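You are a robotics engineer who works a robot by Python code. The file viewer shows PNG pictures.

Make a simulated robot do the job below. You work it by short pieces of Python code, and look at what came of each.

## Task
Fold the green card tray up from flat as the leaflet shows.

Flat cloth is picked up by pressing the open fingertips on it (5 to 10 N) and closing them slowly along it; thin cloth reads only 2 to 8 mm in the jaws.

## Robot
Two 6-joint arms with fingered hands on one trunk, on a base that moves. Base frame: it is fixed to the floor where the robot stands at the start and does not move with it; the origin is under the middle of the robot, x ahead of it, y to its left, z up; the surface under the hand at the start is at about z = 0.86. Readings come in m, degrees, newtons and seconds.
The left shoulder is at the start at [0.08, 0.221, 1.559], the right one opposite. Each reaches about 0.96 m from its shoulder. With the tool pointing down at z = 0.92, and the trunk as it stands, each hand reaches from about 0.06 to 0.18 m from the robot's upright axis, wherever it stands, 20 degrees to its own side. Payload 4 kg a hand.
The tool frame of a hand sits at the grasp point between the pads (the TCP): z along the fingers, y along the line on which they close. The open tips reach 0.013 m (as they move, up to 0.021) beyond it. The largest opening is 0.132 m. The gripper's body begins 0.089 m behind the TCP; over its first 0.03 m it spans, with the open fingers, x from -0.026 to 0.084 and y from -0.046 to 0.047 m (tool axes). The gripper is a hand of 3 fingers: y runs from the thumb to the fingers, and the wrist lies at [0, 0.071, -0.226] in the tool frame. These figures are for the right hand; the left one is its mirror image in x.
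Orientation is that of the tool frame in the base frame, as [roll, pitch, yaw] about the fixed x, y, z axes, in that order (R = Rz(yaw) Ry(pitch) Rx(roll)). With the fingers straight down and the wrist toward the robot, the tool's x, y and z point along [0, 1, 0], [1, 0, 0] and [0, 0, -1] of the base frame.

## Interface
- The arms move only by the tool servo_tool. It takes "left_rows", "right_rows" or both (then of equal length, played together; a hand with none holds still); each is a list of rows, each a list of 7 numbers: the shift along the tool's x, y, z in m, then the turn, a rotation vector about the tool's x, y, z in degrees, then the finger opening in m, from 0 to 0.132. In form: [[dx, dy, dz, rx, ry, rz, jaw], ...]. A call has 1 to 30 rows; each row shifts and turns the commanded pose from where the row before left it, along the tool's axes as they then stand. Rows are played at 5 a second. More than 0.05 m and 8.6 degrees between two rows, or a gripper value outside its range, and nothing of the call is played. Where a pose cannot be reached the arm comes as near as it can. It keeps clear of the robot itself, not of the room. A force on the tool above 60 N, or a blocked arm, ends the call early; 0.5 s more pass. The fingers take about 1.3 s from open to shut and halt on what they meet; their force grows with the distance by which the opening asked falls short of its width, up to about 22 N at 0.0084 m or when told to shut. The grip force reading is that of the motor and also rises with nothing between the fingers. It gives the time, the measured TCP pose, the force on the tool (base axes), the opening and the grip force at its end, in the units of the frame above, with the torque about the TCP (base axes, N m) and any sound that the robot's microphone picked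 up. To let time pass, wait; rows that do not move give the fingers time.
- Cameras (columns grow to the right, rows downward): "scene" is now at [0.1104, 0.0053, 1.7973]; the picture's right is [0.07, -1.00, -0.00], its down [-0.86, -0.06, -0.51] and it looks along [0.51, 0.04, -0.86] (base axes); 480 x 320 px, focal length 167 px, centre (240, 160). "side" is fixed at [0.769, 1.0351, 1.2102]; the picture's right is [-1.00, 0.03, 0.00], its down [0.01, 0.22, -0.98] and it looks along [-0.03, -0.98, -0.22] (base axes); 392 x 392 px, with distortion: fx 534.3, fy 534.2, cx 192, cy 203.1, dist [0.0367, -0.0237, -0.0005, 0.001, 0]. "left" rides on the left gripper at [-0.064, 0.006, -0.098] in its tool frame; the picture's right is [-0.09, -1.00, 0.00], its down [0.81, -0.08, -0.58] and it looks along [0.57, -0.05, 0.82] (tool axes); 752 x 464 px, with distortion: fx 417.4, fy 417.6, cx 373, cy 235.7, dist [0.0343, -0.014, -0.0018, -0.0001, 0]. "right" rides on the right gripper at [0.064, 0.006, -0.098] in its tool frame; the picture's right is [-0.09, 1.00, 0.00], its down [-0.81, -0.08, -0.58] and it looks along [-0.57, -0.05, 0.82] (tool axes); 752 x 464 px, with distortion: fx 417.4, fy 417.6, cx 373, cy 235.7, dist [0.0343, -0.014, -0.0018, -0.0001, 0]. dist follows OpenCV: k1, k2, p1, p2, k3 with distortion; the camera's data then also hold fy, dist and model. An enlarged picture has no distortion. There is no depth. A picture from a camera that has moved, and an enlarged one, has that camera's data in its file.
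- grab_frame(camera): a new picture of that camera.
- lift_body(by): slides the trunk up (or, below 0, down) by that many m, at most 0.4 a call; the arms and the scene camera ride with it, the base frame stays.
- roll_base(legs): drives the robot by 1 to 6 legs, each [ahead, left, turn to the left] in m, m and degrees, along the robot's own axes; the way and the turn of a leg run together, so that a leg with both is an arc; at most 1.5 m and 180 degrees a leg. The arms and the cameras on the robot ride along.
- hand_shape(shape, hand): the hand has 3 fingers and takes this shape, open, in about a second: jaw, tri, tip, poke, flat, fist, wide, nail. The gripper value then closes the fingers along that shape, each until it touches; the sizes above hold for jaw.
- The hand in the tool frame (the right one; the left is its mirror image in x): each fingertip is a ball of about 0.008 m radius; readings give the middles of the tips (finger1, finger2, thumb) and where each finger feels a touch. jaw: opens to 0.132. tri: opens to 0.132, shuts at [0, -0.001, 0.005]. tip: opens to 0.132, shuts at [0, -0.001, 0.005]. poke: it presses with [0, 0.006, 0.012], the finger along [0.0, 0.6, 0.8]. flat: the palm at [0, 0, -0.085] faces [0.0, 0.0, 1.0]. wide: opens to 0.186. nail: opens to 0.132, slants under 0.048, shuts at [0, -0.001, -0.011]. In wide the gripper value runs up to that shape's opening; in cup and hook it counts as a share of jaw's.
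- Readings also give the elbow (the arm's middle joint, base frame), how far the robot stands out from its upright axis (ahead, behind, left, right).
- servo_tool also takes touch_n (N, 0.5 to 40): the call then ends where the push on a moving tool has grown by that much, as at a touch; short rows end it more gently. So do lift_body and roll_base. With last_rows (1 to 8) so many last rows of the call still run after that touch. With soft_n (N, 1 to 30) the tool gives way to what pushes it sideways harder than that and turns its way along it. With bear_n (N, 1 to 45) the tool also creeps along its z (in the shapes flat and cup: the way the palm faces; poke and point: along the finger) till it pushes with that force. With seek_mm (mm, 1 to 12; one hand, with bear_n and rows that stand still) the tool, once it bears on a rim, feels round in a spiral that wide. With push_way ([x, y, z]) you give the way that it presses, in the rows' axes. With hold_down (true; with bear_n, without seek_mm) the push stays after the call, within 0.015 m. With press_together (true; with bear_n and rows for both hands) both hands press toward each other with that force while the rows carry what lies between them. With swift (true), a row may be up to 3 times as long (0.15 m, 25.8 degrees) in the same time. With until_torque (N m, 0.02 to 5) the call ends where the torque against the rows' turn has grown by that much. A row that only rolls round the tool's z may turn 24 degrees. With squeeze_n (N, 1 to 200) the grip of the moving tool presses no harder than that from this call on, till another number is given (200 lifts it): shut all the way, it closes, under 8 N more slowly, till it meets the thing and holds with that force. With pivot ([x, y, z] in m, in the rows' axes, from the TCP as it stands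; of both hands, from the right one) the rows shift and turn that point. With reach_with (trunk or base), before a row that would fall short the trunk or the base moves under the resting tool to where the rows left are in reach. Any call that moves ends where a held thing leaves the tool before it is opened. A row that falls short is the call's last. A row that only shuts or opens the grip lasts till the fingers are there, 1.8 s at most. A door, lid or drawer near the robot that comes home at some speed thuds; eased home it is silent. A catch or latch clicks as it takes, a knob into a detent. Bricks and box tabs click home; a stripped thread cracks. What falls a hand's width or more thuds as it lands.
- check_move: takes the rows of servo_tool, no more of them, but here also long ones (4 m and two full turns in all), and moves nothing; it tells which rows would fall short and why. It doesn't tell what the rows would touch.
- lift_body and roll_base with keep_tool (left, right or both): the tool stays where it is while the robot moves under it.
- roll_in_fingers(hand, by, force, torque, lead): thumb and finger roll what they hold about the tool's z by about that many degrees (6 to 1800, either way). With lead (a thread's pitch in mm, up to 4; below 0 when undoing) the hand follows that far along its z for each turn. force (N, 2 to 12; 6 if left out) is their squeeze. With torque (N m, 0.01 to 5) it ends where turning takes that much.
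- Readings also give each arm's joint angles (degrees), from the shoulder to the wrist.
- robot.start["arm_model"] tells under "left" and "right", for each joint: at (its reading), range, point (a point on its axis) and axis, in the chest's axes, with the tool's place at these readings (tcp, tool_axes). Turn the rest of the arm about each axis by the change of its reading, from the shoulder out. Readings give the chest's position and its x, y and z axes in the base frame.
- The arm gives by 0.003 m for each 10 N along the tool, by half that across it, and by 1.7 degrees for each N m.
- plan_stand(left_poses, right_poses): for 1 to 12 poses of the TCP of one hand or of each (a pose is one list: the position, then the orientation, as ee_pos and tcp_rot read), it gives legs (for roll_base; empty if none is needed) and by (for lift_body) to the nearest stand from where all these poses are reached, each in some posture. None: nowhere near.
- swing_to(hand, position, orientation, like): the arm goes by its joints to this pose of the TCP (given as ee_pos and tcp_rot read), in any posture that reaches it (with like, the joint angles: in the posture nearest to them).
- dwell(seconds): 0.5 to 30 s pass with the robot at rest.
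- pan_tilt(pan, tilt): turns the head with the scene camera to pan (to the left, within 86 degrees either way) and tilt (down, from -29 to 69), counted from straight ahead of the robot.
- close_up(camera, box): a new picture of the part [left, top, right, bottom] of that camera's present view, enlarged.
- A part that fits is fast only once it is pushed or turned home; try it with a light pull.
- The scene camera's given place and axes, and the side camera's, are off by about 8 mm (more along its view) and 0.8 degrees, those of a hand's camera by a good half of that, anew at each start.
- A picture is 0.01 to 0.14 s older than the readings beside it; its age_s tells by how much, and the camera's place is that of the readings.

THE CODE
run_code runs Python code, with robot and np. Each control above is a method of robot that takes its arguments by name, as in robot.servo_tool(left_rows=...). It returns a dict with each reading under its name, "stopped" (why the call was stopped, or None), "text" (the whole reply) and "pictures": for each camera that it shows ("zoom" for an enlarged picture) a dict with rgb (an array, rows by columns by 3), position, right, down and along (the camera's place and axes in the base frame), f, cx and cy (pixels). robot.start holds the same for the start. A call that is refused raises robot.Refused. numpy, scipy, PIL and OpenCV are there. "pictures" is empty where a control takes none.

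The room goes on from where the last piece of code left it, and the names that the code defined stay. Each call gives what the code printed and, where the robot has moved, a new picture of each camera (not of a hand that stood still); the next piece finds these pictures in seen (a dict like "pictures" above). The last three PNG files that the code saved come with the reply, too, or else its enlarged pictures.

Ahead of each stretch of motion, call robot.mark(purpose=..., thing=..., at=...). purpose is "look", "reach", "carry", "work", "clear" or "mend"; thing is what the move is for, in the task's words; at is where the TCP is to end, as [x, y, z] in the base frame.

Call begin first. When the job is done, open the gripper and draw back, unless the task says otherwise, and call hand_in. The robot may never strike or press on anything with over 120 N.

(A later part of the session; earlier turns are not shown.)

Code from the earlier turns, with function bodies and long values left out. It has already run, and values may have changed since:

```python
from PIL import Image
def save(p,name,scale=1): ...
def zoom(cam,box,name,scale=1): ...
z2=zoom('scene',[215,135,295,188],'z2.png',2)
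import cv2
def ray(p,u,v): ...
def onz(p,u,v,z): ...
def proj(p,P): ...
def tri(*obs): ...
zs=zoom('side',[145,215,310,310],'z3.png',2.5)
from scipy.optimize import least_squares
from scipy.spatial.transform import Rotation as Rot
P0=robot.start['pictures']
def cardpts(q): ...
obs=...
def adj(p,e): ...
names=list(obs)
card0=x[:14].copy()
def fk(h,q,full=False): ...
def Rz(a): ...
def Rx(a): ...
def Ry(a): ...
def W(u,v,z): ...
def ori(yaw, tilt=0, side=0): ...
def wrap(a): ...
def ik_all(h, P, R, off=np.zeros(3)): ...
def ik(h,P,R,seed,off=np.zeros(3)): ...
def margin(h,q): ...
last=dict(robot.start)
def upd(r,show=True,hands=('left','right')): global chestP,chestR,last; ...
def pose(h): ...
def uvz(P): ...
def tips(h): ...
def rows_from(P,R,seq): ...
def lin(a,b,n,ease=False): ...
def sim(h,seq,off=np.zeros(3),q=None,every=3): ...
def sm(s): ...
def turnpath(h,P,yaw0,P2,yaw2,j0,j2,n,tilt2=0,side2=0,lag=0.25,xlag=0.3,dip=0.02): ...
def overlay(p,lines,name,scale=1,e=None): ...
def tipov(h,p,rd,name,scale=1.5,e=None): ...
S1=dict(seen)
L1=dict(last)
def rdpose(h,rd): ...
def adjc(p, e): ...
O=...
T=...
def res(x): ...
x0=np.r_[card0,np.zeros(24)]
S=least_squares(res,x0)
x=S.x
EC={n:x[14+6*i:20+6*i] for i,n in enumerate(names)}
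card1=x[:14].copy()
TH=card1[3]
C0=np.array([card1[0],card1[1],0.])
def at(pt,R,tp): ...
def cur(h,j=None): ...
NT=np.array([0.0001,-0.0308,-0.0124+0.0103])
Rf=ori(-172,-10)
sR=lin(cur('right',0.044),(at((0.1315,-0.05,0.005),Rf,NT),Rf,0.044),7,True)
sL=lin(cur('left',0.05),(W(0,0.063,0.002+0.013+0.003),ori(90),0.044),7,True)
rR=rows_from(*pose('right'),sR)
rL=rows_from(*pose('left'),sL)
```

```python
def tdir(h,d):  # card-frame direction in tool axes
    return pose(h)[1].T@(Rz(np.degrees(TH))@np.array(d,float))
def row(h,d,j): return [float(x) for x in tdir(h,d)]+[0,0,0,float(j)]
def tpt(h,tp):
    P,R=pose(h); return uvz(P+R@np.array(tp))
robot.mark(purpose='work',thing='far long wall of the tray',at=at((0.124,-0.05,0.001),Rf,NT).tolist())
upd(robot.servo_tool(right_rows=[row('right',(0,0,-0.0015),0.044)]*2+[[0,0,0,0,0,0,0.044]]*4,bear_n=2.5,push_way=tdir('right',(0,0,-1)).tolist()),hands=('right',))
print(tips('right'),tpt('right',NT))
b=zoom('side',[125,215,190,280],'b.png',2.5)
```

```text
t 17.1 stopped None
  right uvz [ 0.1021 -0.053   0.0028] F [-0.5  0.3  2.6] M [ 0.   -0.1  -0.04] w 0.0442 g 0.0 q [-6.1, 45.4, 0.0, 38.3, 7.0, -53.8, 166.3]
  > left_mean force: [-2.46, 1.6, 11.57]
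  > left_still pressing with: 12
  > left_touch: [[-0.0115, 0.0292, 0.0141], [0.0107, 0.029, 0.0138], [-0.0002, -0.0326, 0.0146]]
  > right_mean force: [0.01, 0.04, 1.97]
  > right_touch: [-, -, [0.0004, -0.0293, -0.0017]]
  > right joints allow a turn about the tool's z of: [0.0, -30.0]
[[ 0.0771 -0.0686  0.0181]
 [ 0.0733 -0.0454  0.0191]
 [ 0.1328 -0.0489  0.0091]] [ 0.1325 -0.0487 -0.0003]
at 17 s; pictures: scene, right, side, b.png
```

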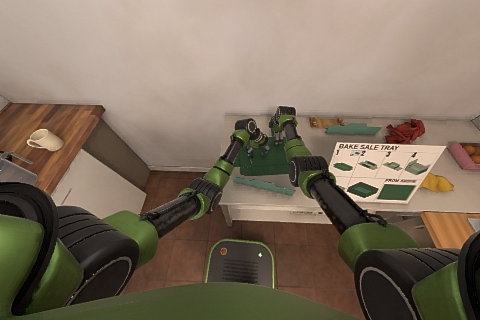

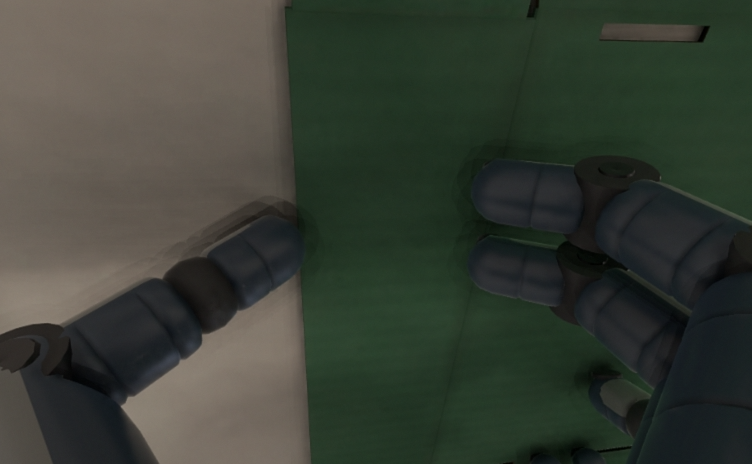

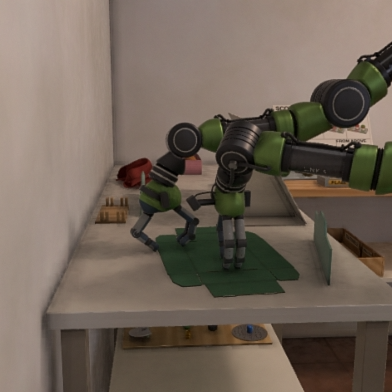

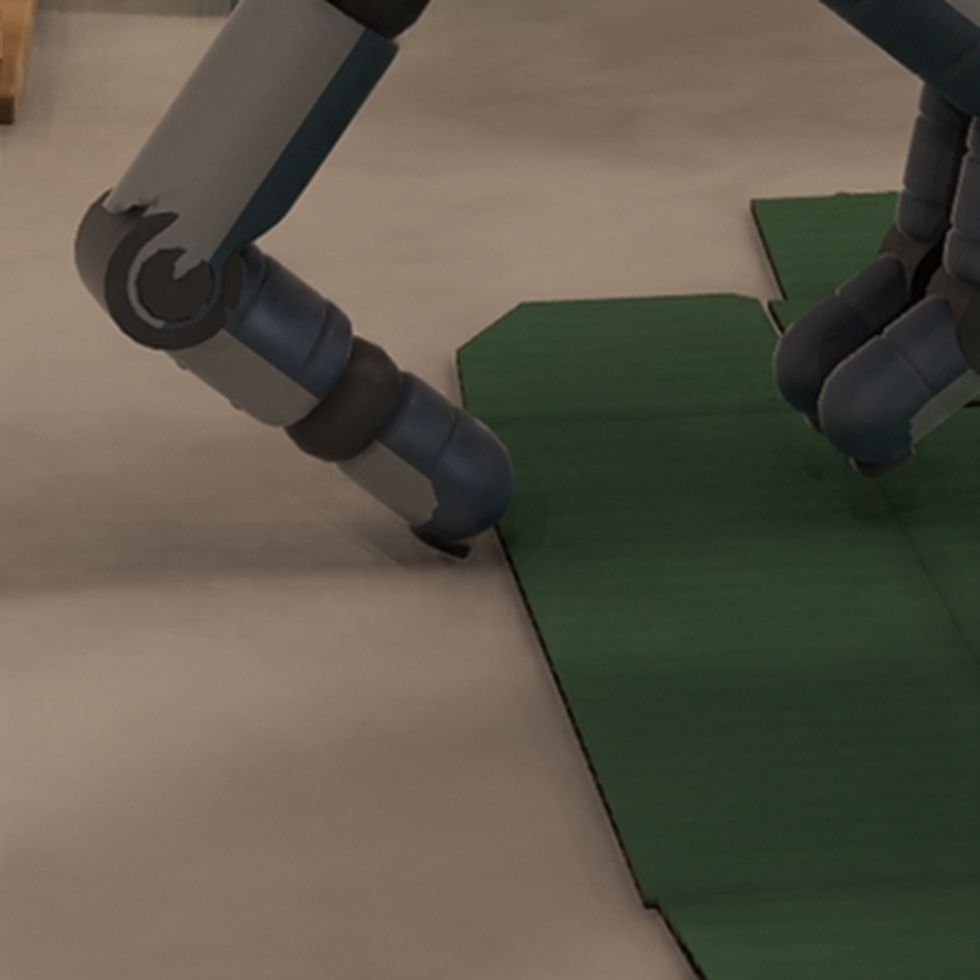

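```python
NT=np.array([0.0004,-0.0293,-0.0017])
upd(robot.servo_tool(right_rows=[row('right',(-0.002,0,0),0.044)]*2+[row('right',(-0.001,0,0),0.044)]*4+[[0,0,0,0,0,0,0.044]]*2,bear_n=2.5,push_way=tdir('right',(0,0,-1)).tolist()),hands=('right',))
print(tips('right'),tpt('right',NT))
b=zoom('side',[125,215,190,280],'b.png',2.5)
```

```text
t 18.9 stopped None
  right uvz [ 0.0955 -0.0534  0.0048] F [2.6 0.  1.6] M [ 0.02 -0.08 -0.06] w 0.0467 g 0.1 q [-6.1, 43.2, 0.0, 42.7, 6.8, -56.1, 166.6]
  > left_mean force: [-3.74, 1.71, 11.65]
  > left_still pressing with: 12
  > left_touch: [[-0.0108, 0.0287, 0.014], [0.0108, 0.0286, 0.0141], [-0.0008, -0.0334, 0.0143]]
  > right_mean force: [2.83, -0.36, 2.93]
  > right_touch: [-, -, [-0.002, -0.032, -0.0007]]
  > right joints allow a turn about the tool's z of: [0.0, -40.0]
[[ 0.0704 -0.069   0.0201]
 [ 0.0667 -0.0458  0.0211]
 [ 0.1284 -0.0487  0.0098]] [ 0.1244 -0.0498  0.0016]
at 19 s; pictures: scene, right, side, b.png
```

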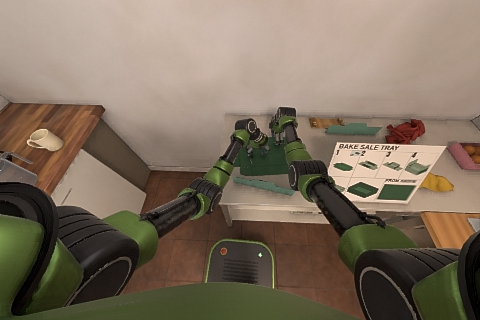

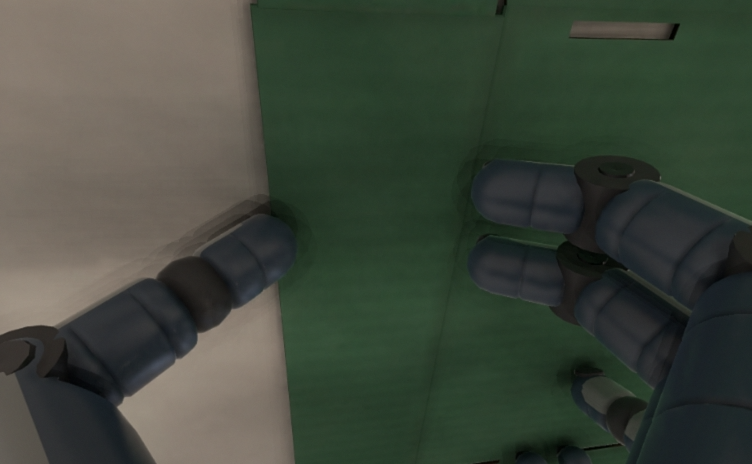

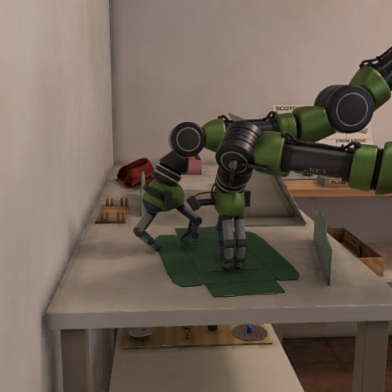

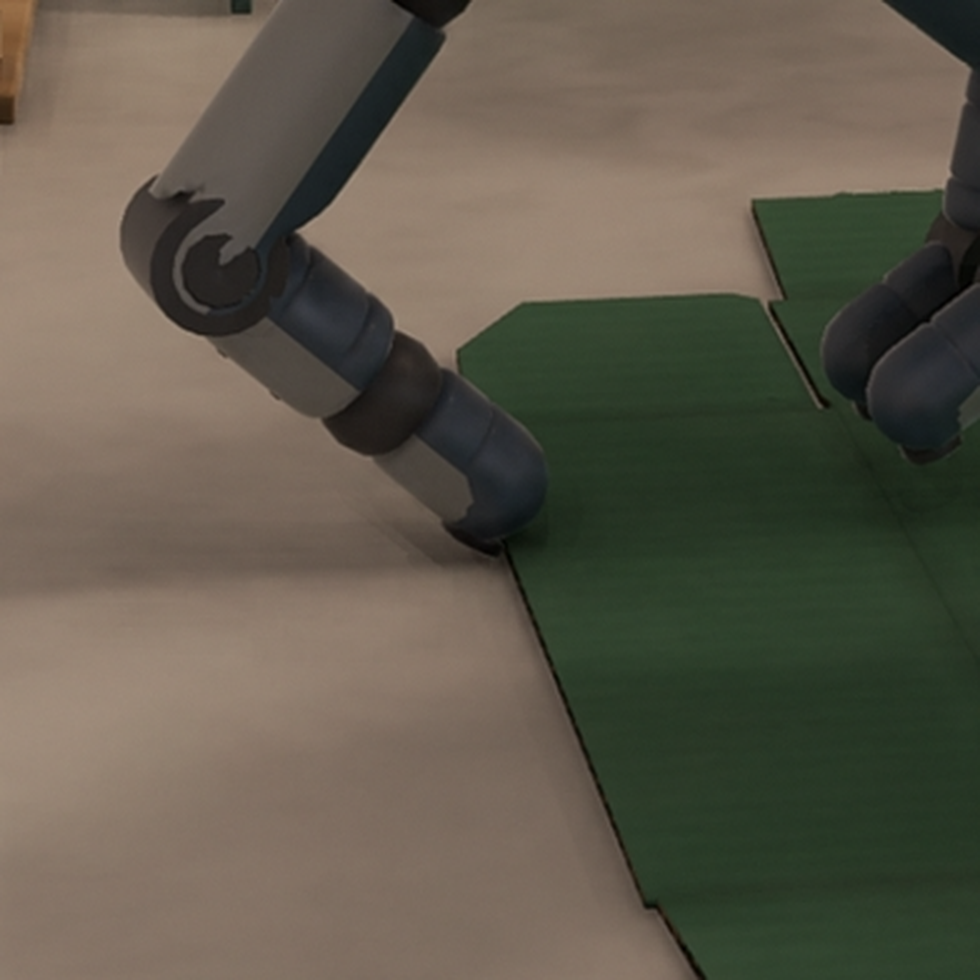

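```python
upd(robot.servo_tool(right_rows=[row('right',(-0.001,0,0),0.044)]*4+[[0,0,0,0,0,0,0.044]]*2,bear_n=2.0,push_way=tdir('right',(0,0,-1)).tolist()),hands=('right',))
print(tips('right'),tpt('right',NT))
b=zoom('side',[125,215,190,280],'b.png',2.5)
```

```text
t 20.4 stopped None
  right uvz [ 0.0914 -0.0558  0.0029] F [ 5.3 -0.7  2.4] M [ 0.02 -0.03 -0.08] w 0.0441 g 0.1 q [-6.0, 42.0, 0.0, 44.9, 6.7, -57.0, 166.8]
  > left_mean force: [-4.05, 1.19, 12.1]
  > left_still pressing with: 12
  > left_touch: [[-0.0132, 0.0291, 0.0139], [0.0109, 0.0301, 0.0134], [-0.0024, -0.0326, 0.0139]]
  > right_mean force: [5.0, -0.88, 1.35]
  > right_touch: [-, -, [-0.004, -0.0313, -0.0021]]
  > right joints allow a turn about the tool's z of: [0.0, -40.0]
[[ 0.0663 -0.0713  0.0182]
 [ 0.0626 -0.0481  0.0192]
 [ 0.124  -0.052   0.009 ]] [ 0.1204 -0.0522 -0.0003]
at 20 s; pictures: scene, right, side, b.png
```

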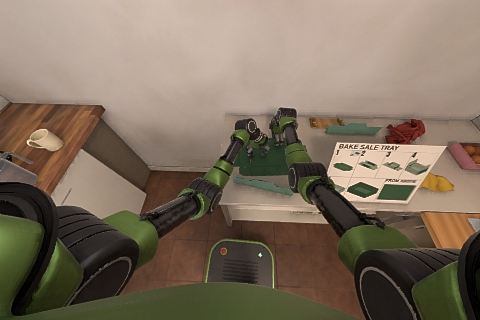

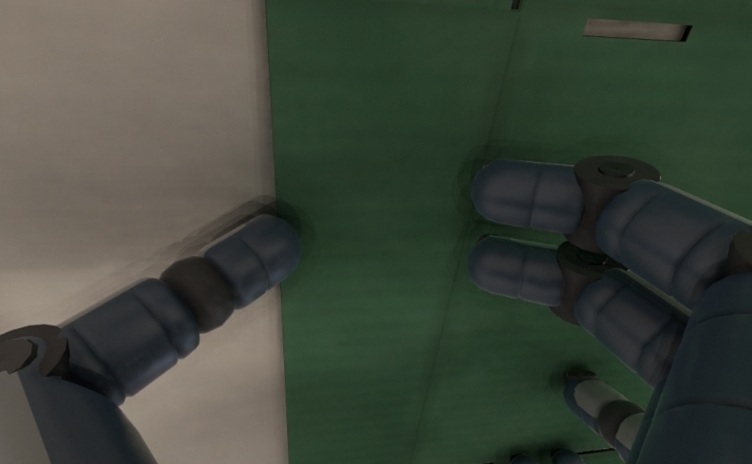

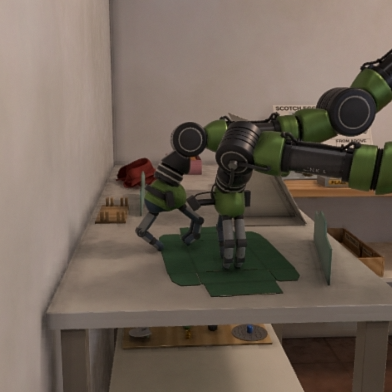

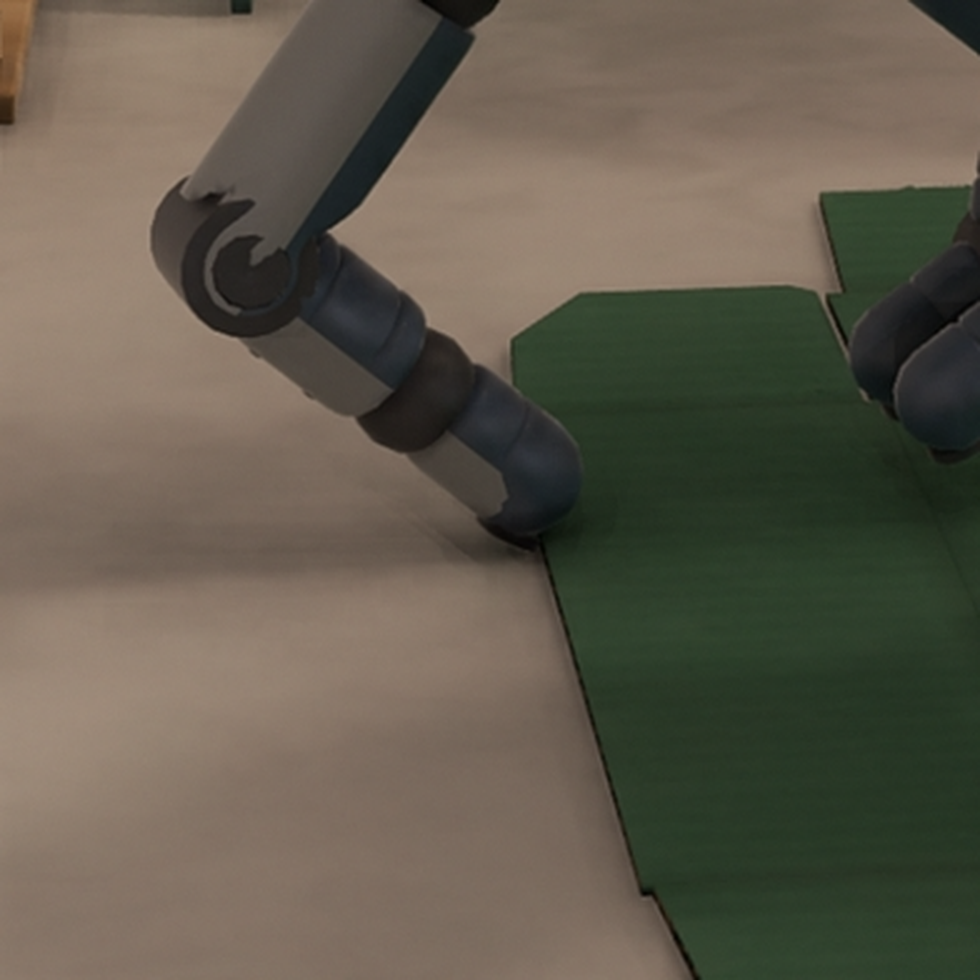

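```python
# card turned about -2.07 deg round (u=0,v=0.087)
piv=W(0,0.087,0); piv[2]=0
C0=piv+Rz(-2.07)@(C0-piv); TH=TH-np.radians(2.07)
print(C0,np.degrees(TH),tpt('right',[-0.004,-0.0313,-0.0021]))
r_=0.0555
angs=np.radians([0,2,4,7,10,14,18,22,26,30])
pts=np.array([[r_*(np.cos(a)-1)-0.0007*min(1,a/0.12),0,r_*np.sin(a)] for a in angs])
rows=[row('right',d,0.044) for d in np.diff(pts,axis=0)]
robot.mark(purpose='work',thing='far long wall of the tray',at=(pose('right')[0]+Rz(np.degrees(TH))@pts[-1]).tolist())
upd(robot.servo_tool(right_rows=rows),hands=('right',))
print(tips('right'),tpt('right',NT))
b=zoom('side',[125,205,205,285],'b.png',2.5)
```

```text
[ 0.6857 -0.0365  0.    ] 6.9442736601039226 [ 0.1266 -0.0431 -0.0002]
t 23.2 stopped None
  right uvz [ 0.0873 -0.0521  0.0308] F [1.5 0.4 1. ] M [-0.04  0.03  0.  ] w 0.0435 g 0.1 q [-6.0, 39.4, 0.0, 54.0, 6.3, -63.9, 167.6]
  > left_still pressing with: 12
  > left_touch: [[-0.0113, 0.0274, 0.0133], [0.0115, 0.0286, 0.0144], [-0.0019, -0.0335, 0.014]]
  > right joints allow a turn about the tool's z of: [0.0, -60.0]
[[ 0.0629 -0.0686  0.0462]
 [ 0.0583 -0.0456  0.0473]
 [ 0.1197 -0.047   0.0367]] [ 0.1161 -0.0473  0.0274]
at 23 s; pictures: scene, right, side, b.png
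```

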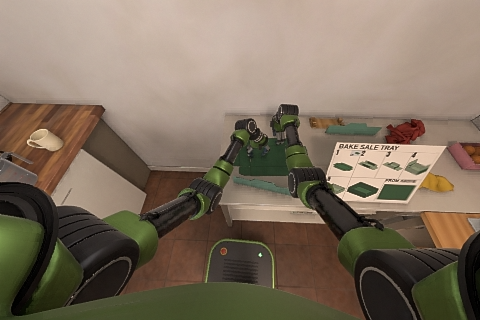

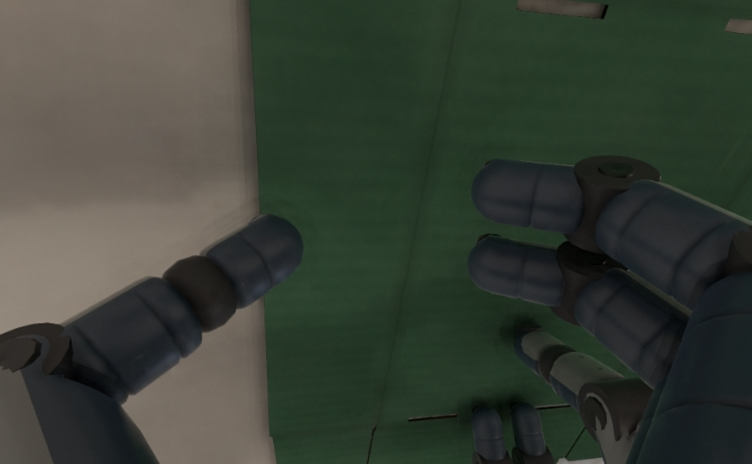

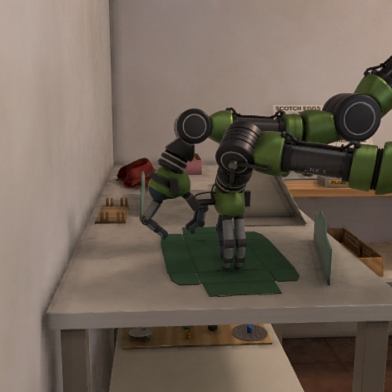

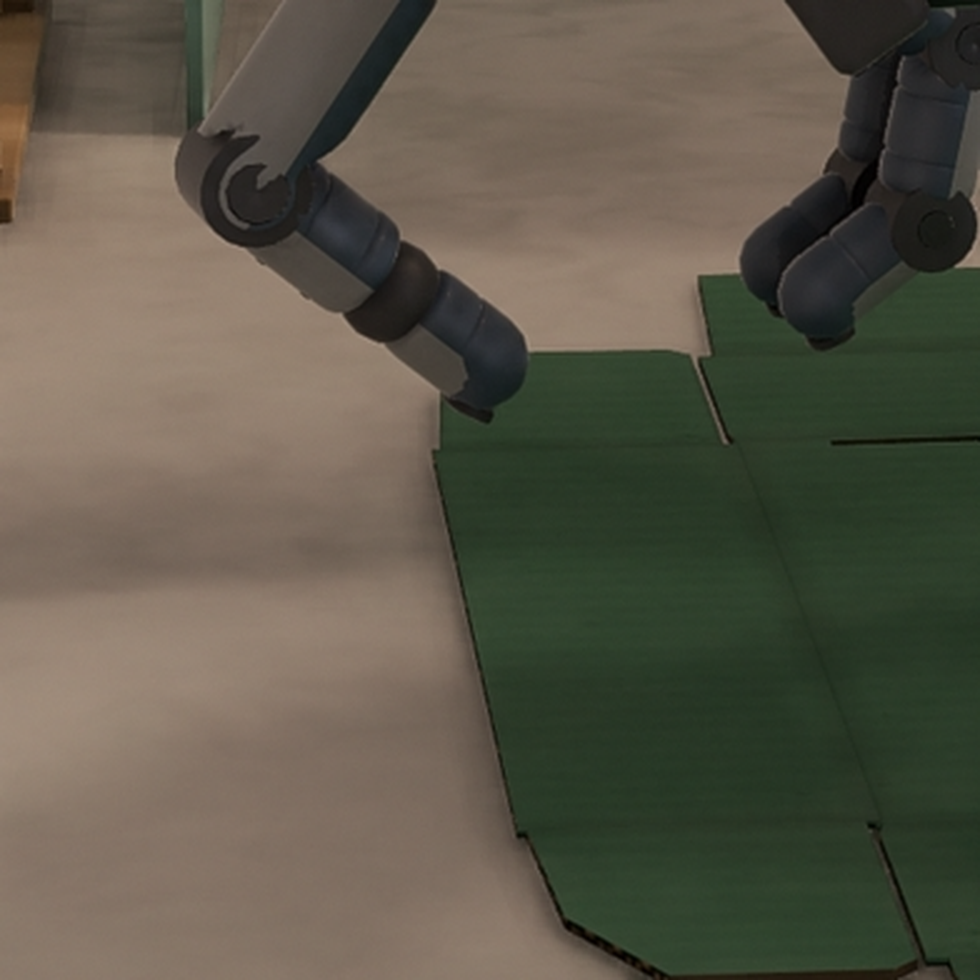

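```python
def cam(n,p=None): return adjc(seen[n] if p is None else p,EC[n])
def fitpose(O,verbose=True):
    global C0,TH
    def rs(y):
        q=card1.copy(); q[0],q[1],q[3]=y; C=cardpts(q); r=[]
        for n,p,s,o in O:
            for k,uv in o.items():
                pp=cam(n,p); dep=(C[k]-pp['position'])@pp['along']
                r+=list((proj(pp,C[k])[0]-(np.array(uv)+0.5)/s+0.5)*dep/pp['f']*1000)
        return np.array(r)
    S=least_squares(rs,[C0[0],C0[1],TH]); C0=np.array([S.x[0],S.x[1],0]); TH=S.x[2]
    print(C0,np.degrees(TH),'res mm',S.fun.round(1))
fitpose([('right',seen['right'],1,{'wallFL':(269,437),'baseFL':(374,428),'soFL':(408,420),'siFL':(457,416),'siFR':(606,11),'siNR':(727,24)}),
('side',b,2.5,{'wallFL':(517,833),'baseFL':(872,826),'wallFR':(433,451),'baseFR':(728,442),'tipFR':(699,276),'soFR':(832,441)})])
print(tips('left'),tips('right'))
c=zoom('side',[160,262,215,300],'c.png',2.5)
d=zoom('right',[200,170,380,300],'d.png',1.3)
```

```text
[ 0.684  -0.0365  0.    ] 5.314715758843618 res mm [ 1.1 -0.9  0.9 -1.9  0.8 -0.6  0.1 -0.9  0.5  1.3  0.2  1.6 -1.6  0.3 -1.2 -0.6 -0.6  0.2  0.2  0.3 -0.8  0.1 -0.2  0.5]
[[ 0.0108  0.0944  0.0106]
 [-0.014   0.0933  0.0121]
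 [ 0.0025  0.0346  0.0139]] [[ 0.0665 -0.067   0.0462]
 [ 0.0613 -0.0441  0.0473]
 [ 0.1227 -0.0438  0.0367]]
at 23 s; pictures: c.png, d.png
```

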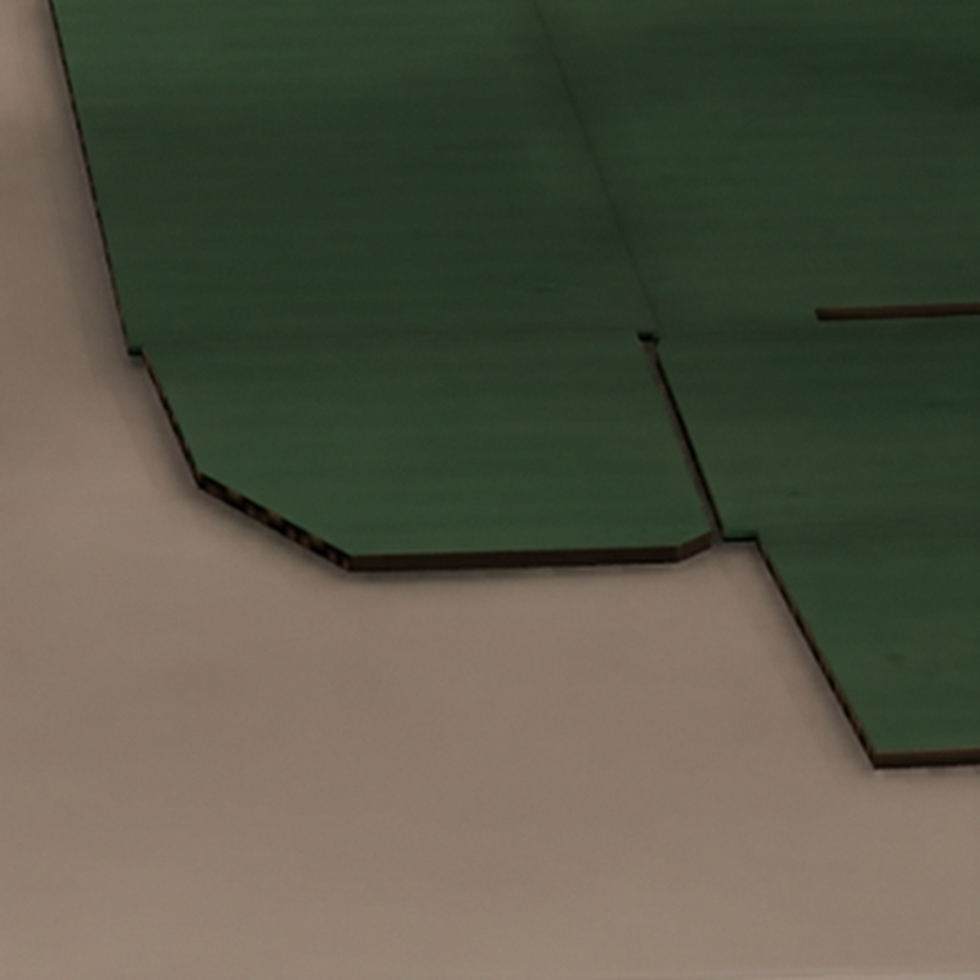

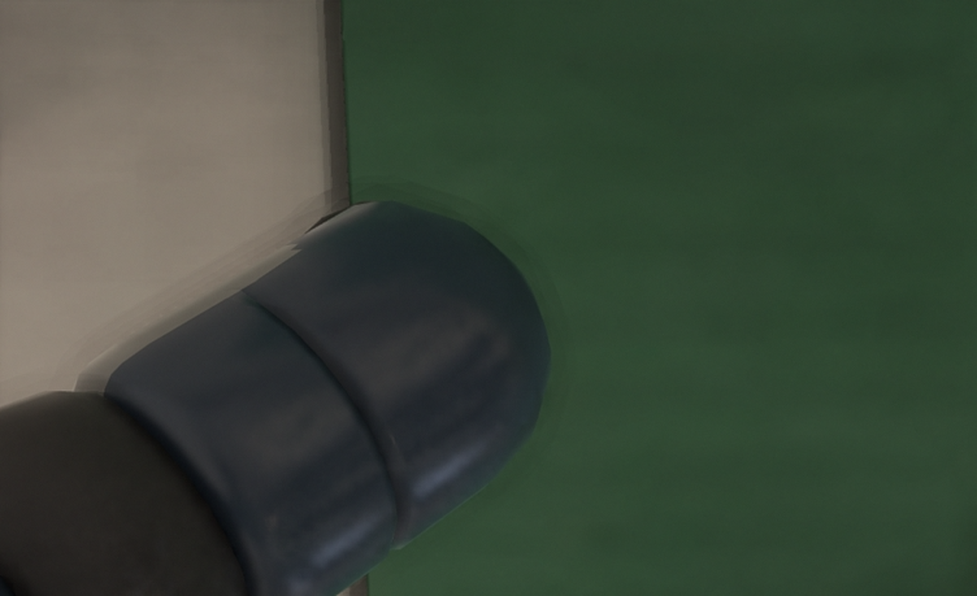

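```python
Rf=ori(-168.5,-5)
NT=np.array([0.0001,-0.0300,-0.0124+0.0096])
P,R=pose('right')
sR=lin((P,R,0.044),(at((0.1305,-0.05,0.003),Rf,NT),Rf,0.044),9,True)
for i in range(3): sR[i]=(sR[i][0],sR[i][1],0.044)
PL,RL=pose('left'); RL2=ori(90)
sL=lin((PL,RL,0.044),(PL+[0,0,0.006],RL,0.044),1)+lin((PL+[0,0,0.006],RL,0.044),(W(0,0.075,0.020),RL2,0.13),7)+[(W(0,0.075,0.0175),RL2,0.13)]
rR=rows_from(P,R,sR); rL=rows_from(PL,RL,sL)
print(robot.check_move(left_rows=rL,right_rows=rR)['text'])
robot.mark(purpose='mend',thing='far long wall of the tray',at=sR[-1][0].tolist())
upd(robot.servo_tool(left_rows=rL,right_rows=rR))
upd(robot.servo_tool(left_rows=[[0,0,0,0,0,0,0.13]]*5,bear_n=20,hold_down=True))
print(tips('left'),tips('right'))
b=zoom('side',[135,215,200,280],'b.png',2.5)
```

```text
every row is in reach
left fingertips at the last pose, as now bent (base frame): [[0.688, 0.068, 0.866], [0.664, 0.066, 0.866], [0.681, 0.008, 0.868]]
right fingertips at the last pose, as now bent (base frame): [[0.766, -0.101, 0.877], [0.759, -0.078, 0.877], [0.821, -0.072, 0.872]]
t 25.5 stopped None
  left uvz [0.0003 0.0748 0.0135] F [-0.2  1.3  3.7] M [0.25 0.06 0.  ] w 0.1311 g 0.1 q [-19.0, 29.2, 0.0, 67.0, 37.0, -79.6, 112.7]
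  right uvz [ 0.1019 -0.055   0.0028] F [ 0.1  0.4 -0.3] M [ 0.   -0.02  0.  ] w 0.0435 g 0.1 q [-5.0, 38.0, 0.0, 51.2, 8.4, -55.1, 165.7]
  > left_touch: [[-0.0111, 0.075, 0.0107], [0.0111, 0.077, 0.0106], [0.0002, -0.0776, 0.011]]
  > left joints allow a turn about the tool's z of: [80.0, -50.0]
  > right joints allow a turn about the tool's z of: [0.0, -50.0]
t 27.1 stopped None
  left uvz [0.001  0.073  0.0121] F [-2.2  1.  20.7] M [0.52 0.13 0.06] w 0.1309 g 0.1 q [-19.2, 29.6, 0.0, 66.1, 36.5, -79.1, 112.7]
  right uvz [ 0.1001 -0.0543  0.0033] F [0.6 0.  0.2] M [0.01 0.02 0.03] w 0.0435 g 0.1 q [-5.0, 38.3, 0.0, 50.6, 8.4, -54.9, 165.6]
  > left_mean force: [-1.75, 1.15, 16.28]
  > left_still pressing with: 20
  > left_touch: [[-0.0118, 0.0782, 0.011], [0.0117, 0.0779, 0.0105], [0.0002, -0.077, 0.0098]]
  > right_mean force: [0.13, 0.36, 0.06]
  > left joints allow a turn about the tool's z of: [70.0, -50.0]
[[ 0.013   0.148   0.0079]
 [-0.0107  0.1477  0.0075]
 [ 0.0011 -0.0025  0.0087]] [[ 0.0748 -0.0716  0.0164]
 [ 0.0697 -0.0486  0.0175]
 [ 0.1318 -0.0488  0.012 ]]
at 27 s; pictures: scene, right, left, side, b.png
```

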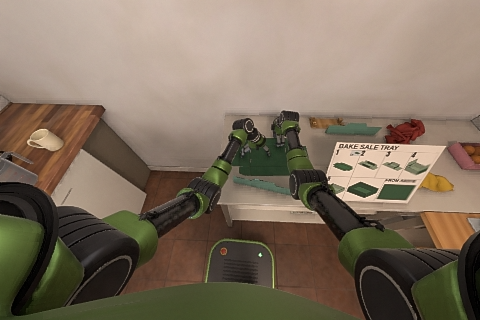

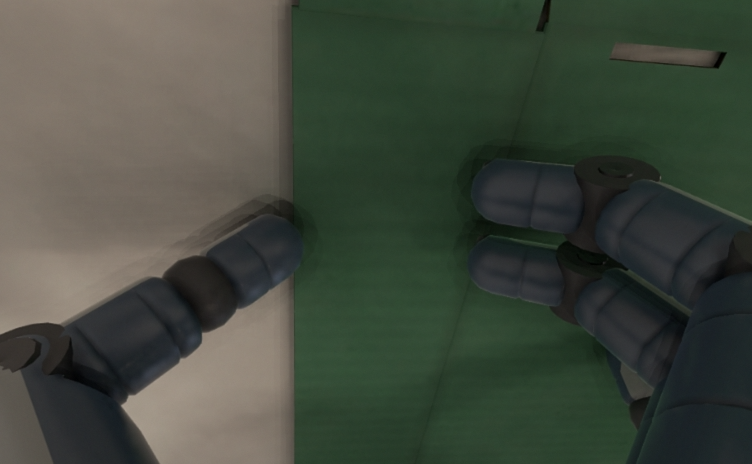

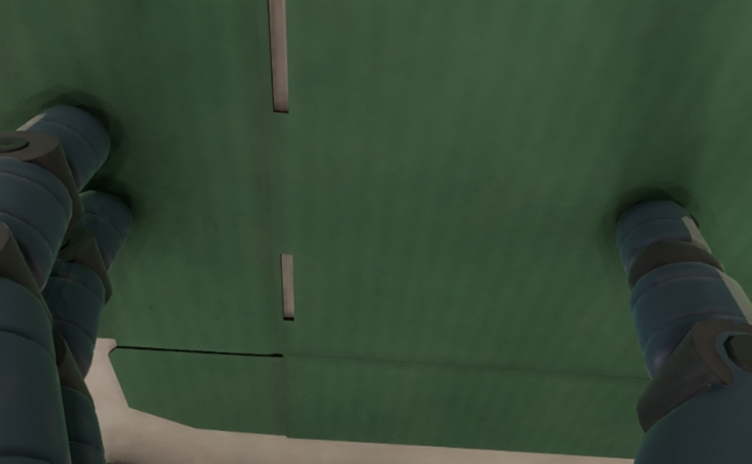

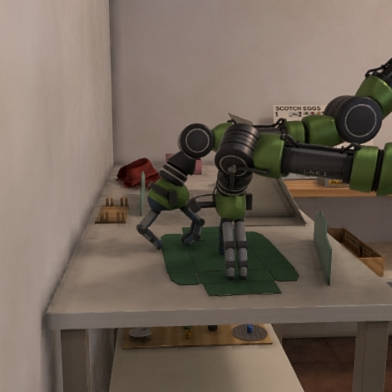

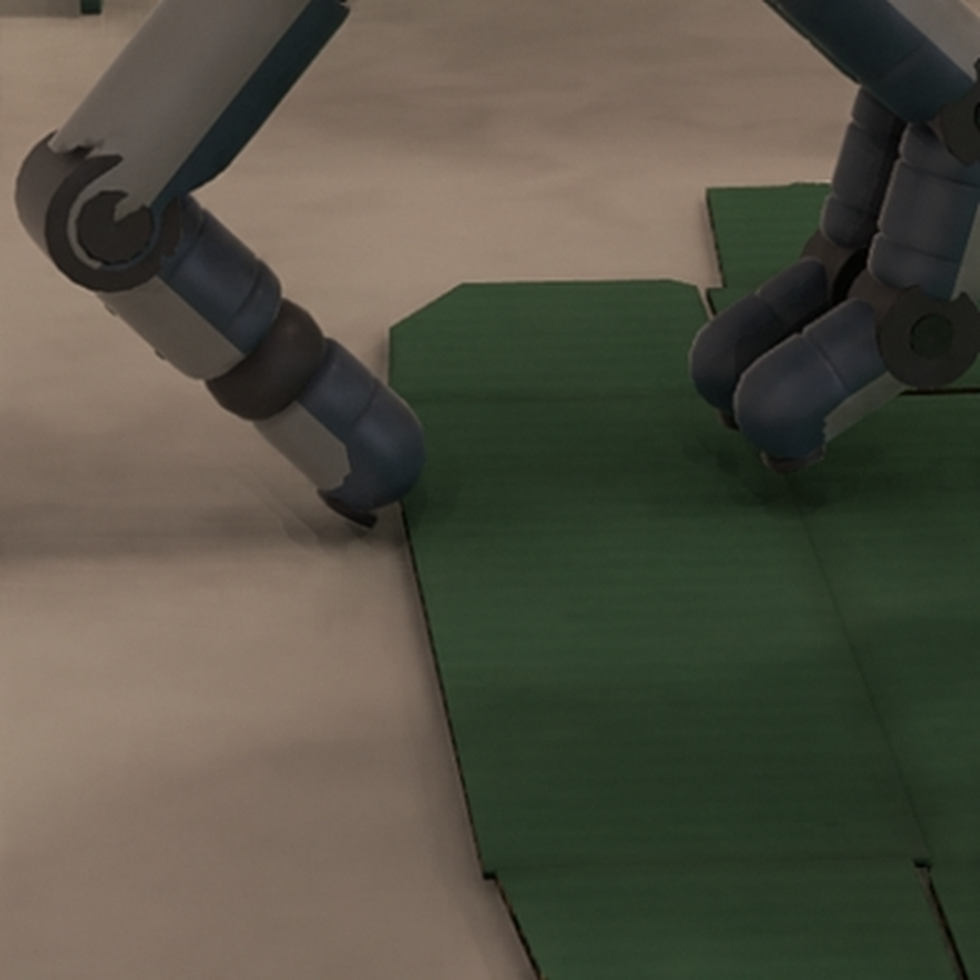

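```python
robot.mark(purpose='work',thing='far long wall of the tray',at=at((0.124,-0.05,0.0),Rf,NT).tolist())
Z=lambda j:[0,0,0,0,0,0,float(j)]
upd(robot.servo_tool(right_rows=[row('right',(-0.001,0,-0.001),0.044)]+[Z(0.044)]*4,bear_n=2.5,push_way=tdir('right',(0,0,-1)).tolist()),hands=('right',))
print(tips('right'),tpt('right',NT))
upd(robot.servo_tool(right_rows=[Z(0.044)]*7,bear_n=7,push_way=tdir('right',(-1,0,0)).tolist()),hands=('right',))
print(tips('right'),tpt('right',NT))
b=zoom('side',[135,215,200,280],'b.png',2.5)
```

```text
t 28.8 stopped None
  right uvz [ 0.1002 -0.0556 -0.0004] F [0.  1.1 3.2] M [ 0.   -0.08 -0.01] w 0.0447 g 0.1 q [-4.9, 38.0, 0.0, 50.7, 8.5, -54.4, 165.5]
  > left_mean force: [-2.26, 1.21, 20.7]
  > left_still pressing with: 20
  > left_touch: [[-0.0108, 0.0785, 0.0116], [0.0125, 0.0763, 0.0113], [-0.0001, -0.0736, 0.0106]]
  > right_mean force: [0.21, 0.32, 2.5]
  > right_touch: [-, -, [0.0019, -0.03, -0.0018]]
  > right joints allow a turn about the tool's z of: [0.0, -50.0]
[[ 0.075  -0.0728  0.0126]
 [ 0.0698 -0.0499  0.0136]
 [ 0.1319 -0.0499  0.0084]] [ 0.1298 -0.0497 -0.0002]
t 30.8 stopped None
  right uvz [ 0.0948 -0.0559  0.0023] F [ 6.4 -1.7  2.2] M [ 0.04 -0.03 -0.08] w 0.0466 g 0.0 q [-5.0, 36.2, 0.0, 54.1, 8.2, -55.8, 166.0]
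  > left_mean force: [-2.79, 2.39, 21.15]
  > left_still pressing with: 20
  > left_touch: [[-0.0112, 0.0768, 0.0119], [0.0111, 0.0758, 0.0122], [0.0001, -0.0731, 0.0107]]
  > right_mean force: [2.8, -0.58, 2.65]
  > right_touch: [-, -, [-0.0037, -0.0342, -0.0013]]
  > right joints allow a turn about the tool's z of: [0.0, -60.0]
[[ 0.0694 -0.073   0.0152]
 [ 0.0644 -0.05    0.0162]
 [ 0.129  -0.0496  0.0103]] [ 0.1244 -0.0502  0.0026]
at 31 s; pictures: scene, right, side, b.png
```

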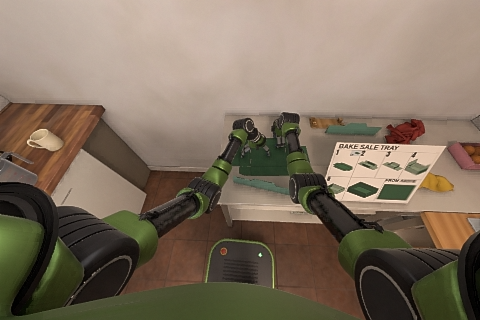

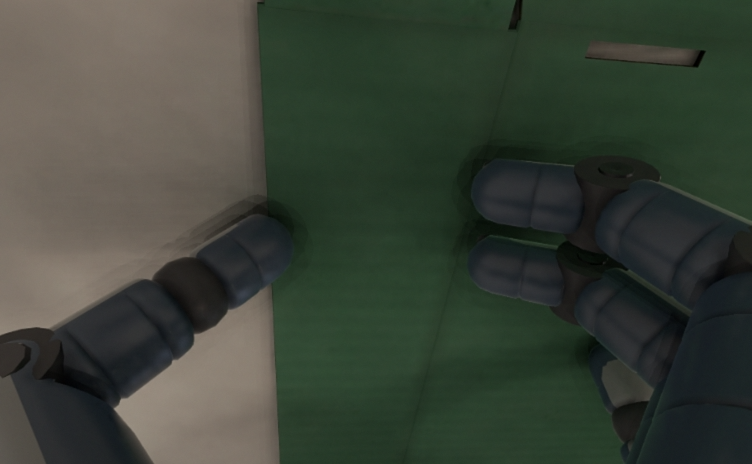

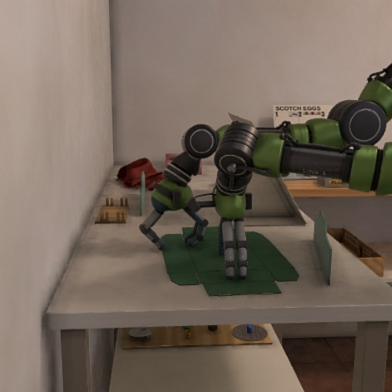

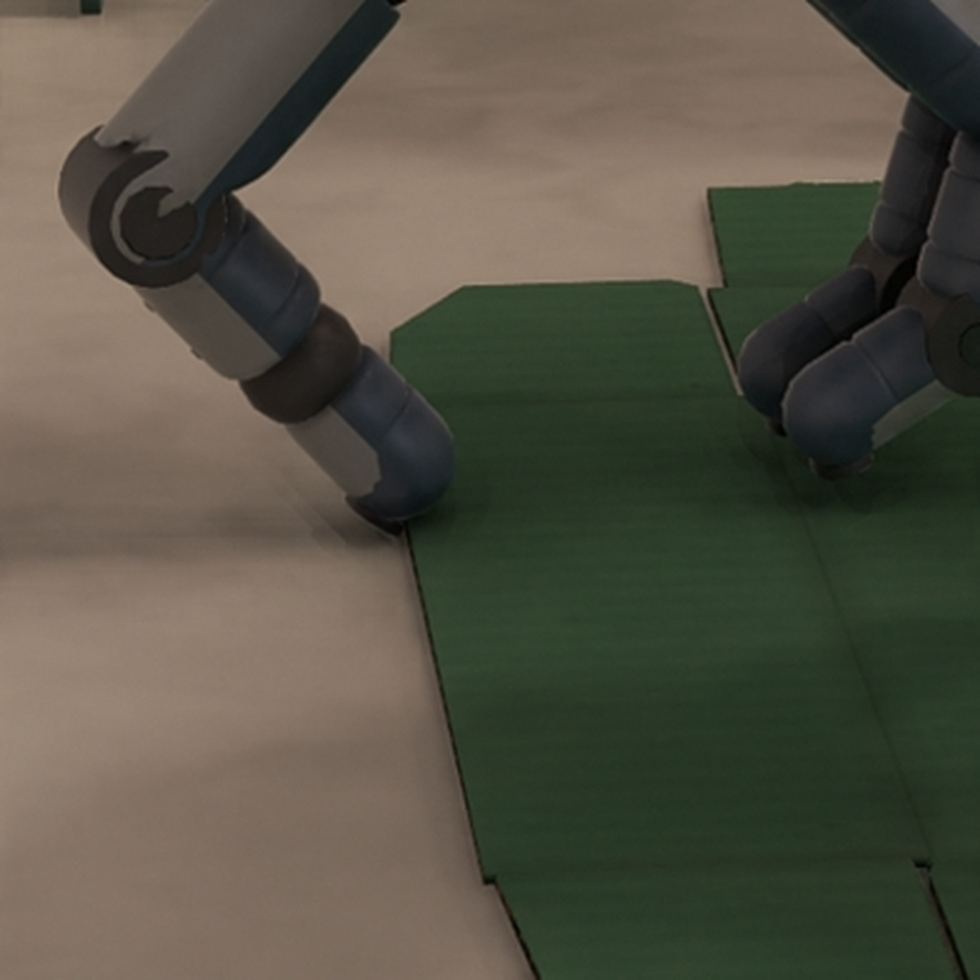

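```python
upd(robot.servo_tool(right_rows=[row('right',(0,0,0.001),0.044)]*4+[row('right',(-0.0002,0,0.002),0.044)]*3,bear_n=6,push_way=tdir('right',(-1,0,0)).tolist()),hands=('right',))
print(tips('right'),tpt('right',NT))
b=zoom('side',[135,215,200,280],'b.png',2.5)
```

```text
t 32.9 stopped None
  right uvz [ 0.0936 -0.056   0.0103] F [ 7.7 -1.1 -0.4] M [ 0.    0.02 -0.1 ] w 0.0436 g 0.0 q [-4.9, 36.1, 0.0, 55.7, 8.0, -57.5, 166.3]
  > left_still pressing with: 20
  > left_touch: [[-0.0113, 0.0763, 0.0126], [0.0109, 0.0748, 0.0122], [-0.0002, -0.0736, 0.012]]
  > right_touch: [-, -, [-0.0054, -0.0296, -0.0018]]
  > right joints allow a turn about the tool's z of: [0.0, -60.0]
[[ 0.0682 -0.0732  0.0233]
 [ 0.0632 -0.0502  0.0243]
 [ 0.1247 -0.0494  0.0198]] [ 0.1232 -0.0503  0.0106]
at 33 s; pictures: scene, right, side, b.png
```

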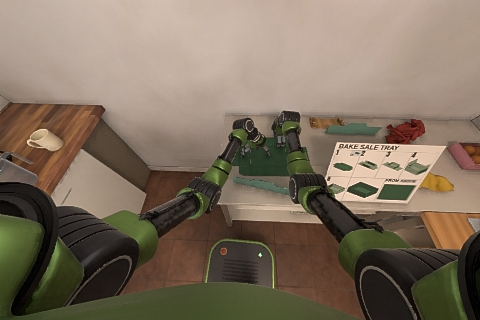

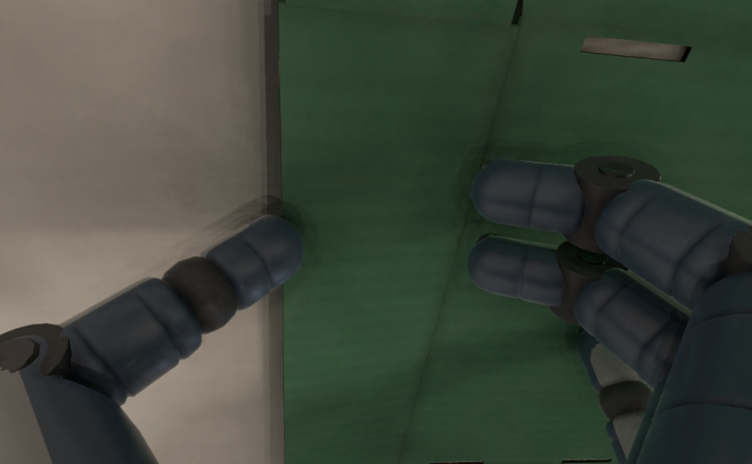

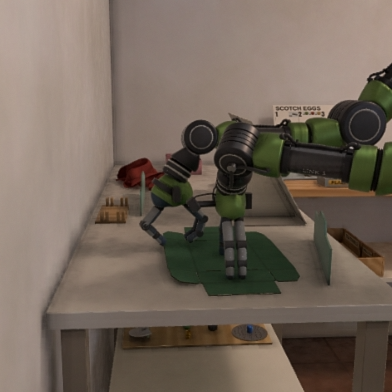

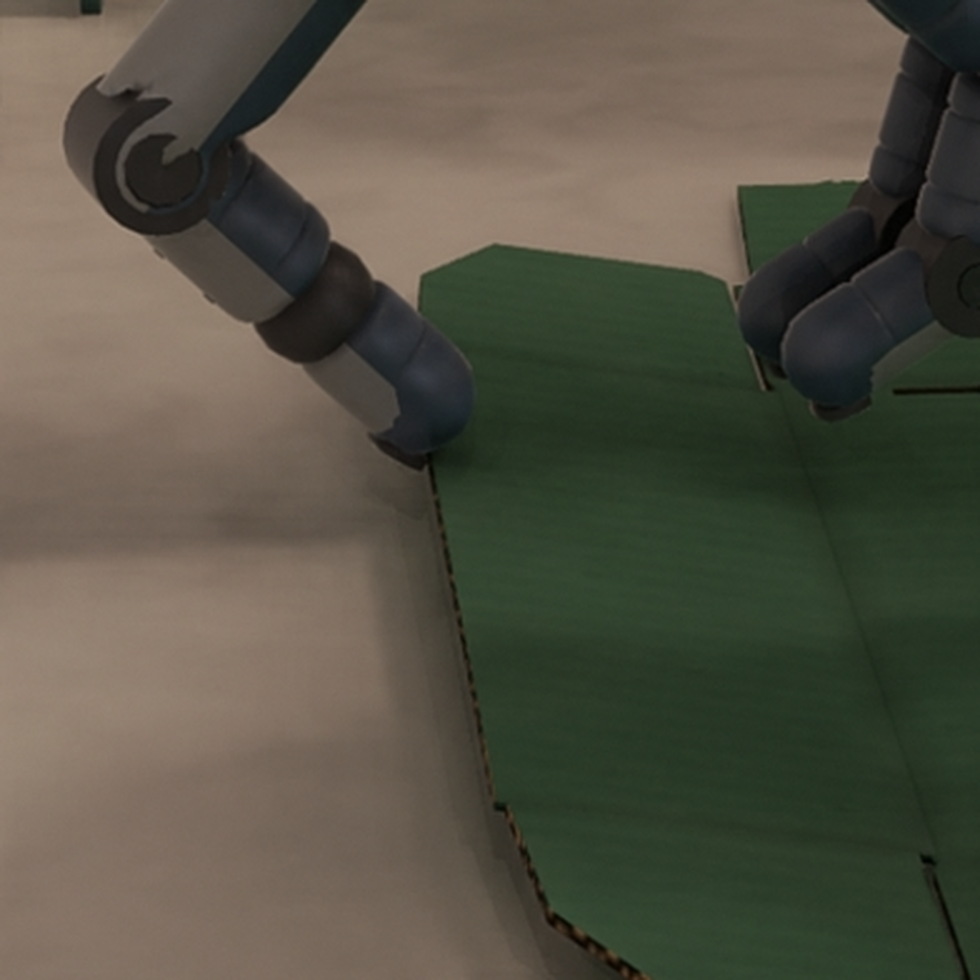

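```python
def arc_rows(h,j,a0,a1,n,out,r_=0.0555):
    out=np.array(out,float); angs=np.radians(np.linspace(a0,a1,n+1))
    pts=np.array([r_*(np.cos(a)*out+np.sin(a)*np.array([0,0,1.])) for a in angs])
    am=np.radians((a0+a1)/2)
    return [row(h,d,j) for d in np.diff(pts,axis=0)], tdir(h,-(np.cos(am)*out+np.sin(am)*np.array([0,0,1.]))).tolist()
robot.mark(purpose='work',thing='far long wall of the tray',at=at((0.0696+0.032,-0.05,0.046),Rf,NT).tolist())
rows,pw=arc_rows('right',0.044,10,55,10,(1,0,0))
upd(robot.servo_tool(right_rows=rows,bear_n=5,push_way=pw),hands=('right',))
print(tips('right'),tpt('right',NT))
b=zoom('side',[140,200,230,290],'b.png',2.5)
```

```text
t 35.5 stopped None
  right uvz [ 0.0552 -0.0562  0.0372] F [-0.4 -0.4 -0.8] M [-0.01 -0.03 -0.01] w 0.0442 g 0.0 q [-4.9, 29.0, 0.0, 72.2, 7.5, -67.0, 167.5]
  > left_still pressing with: 20
  > left_touch: [[-0.0105, 0.0774, 0.0121], [0.0119, 0.0755, 0.0121], [-0.0004, -0.0743, 0.0103]]
  > right joints allow a turn about the tool's z of: [0.0, -100.0]
[[ 0.0299 -0.0734  0.0502]
 [ 0.0248 -0.0505  0.0513]
 [ 0.0864 -0.0501  0.0463]] [ 0.0848 -0.0504  0.0374]
at 36 s; pictures: scene, right, side, b.png
```

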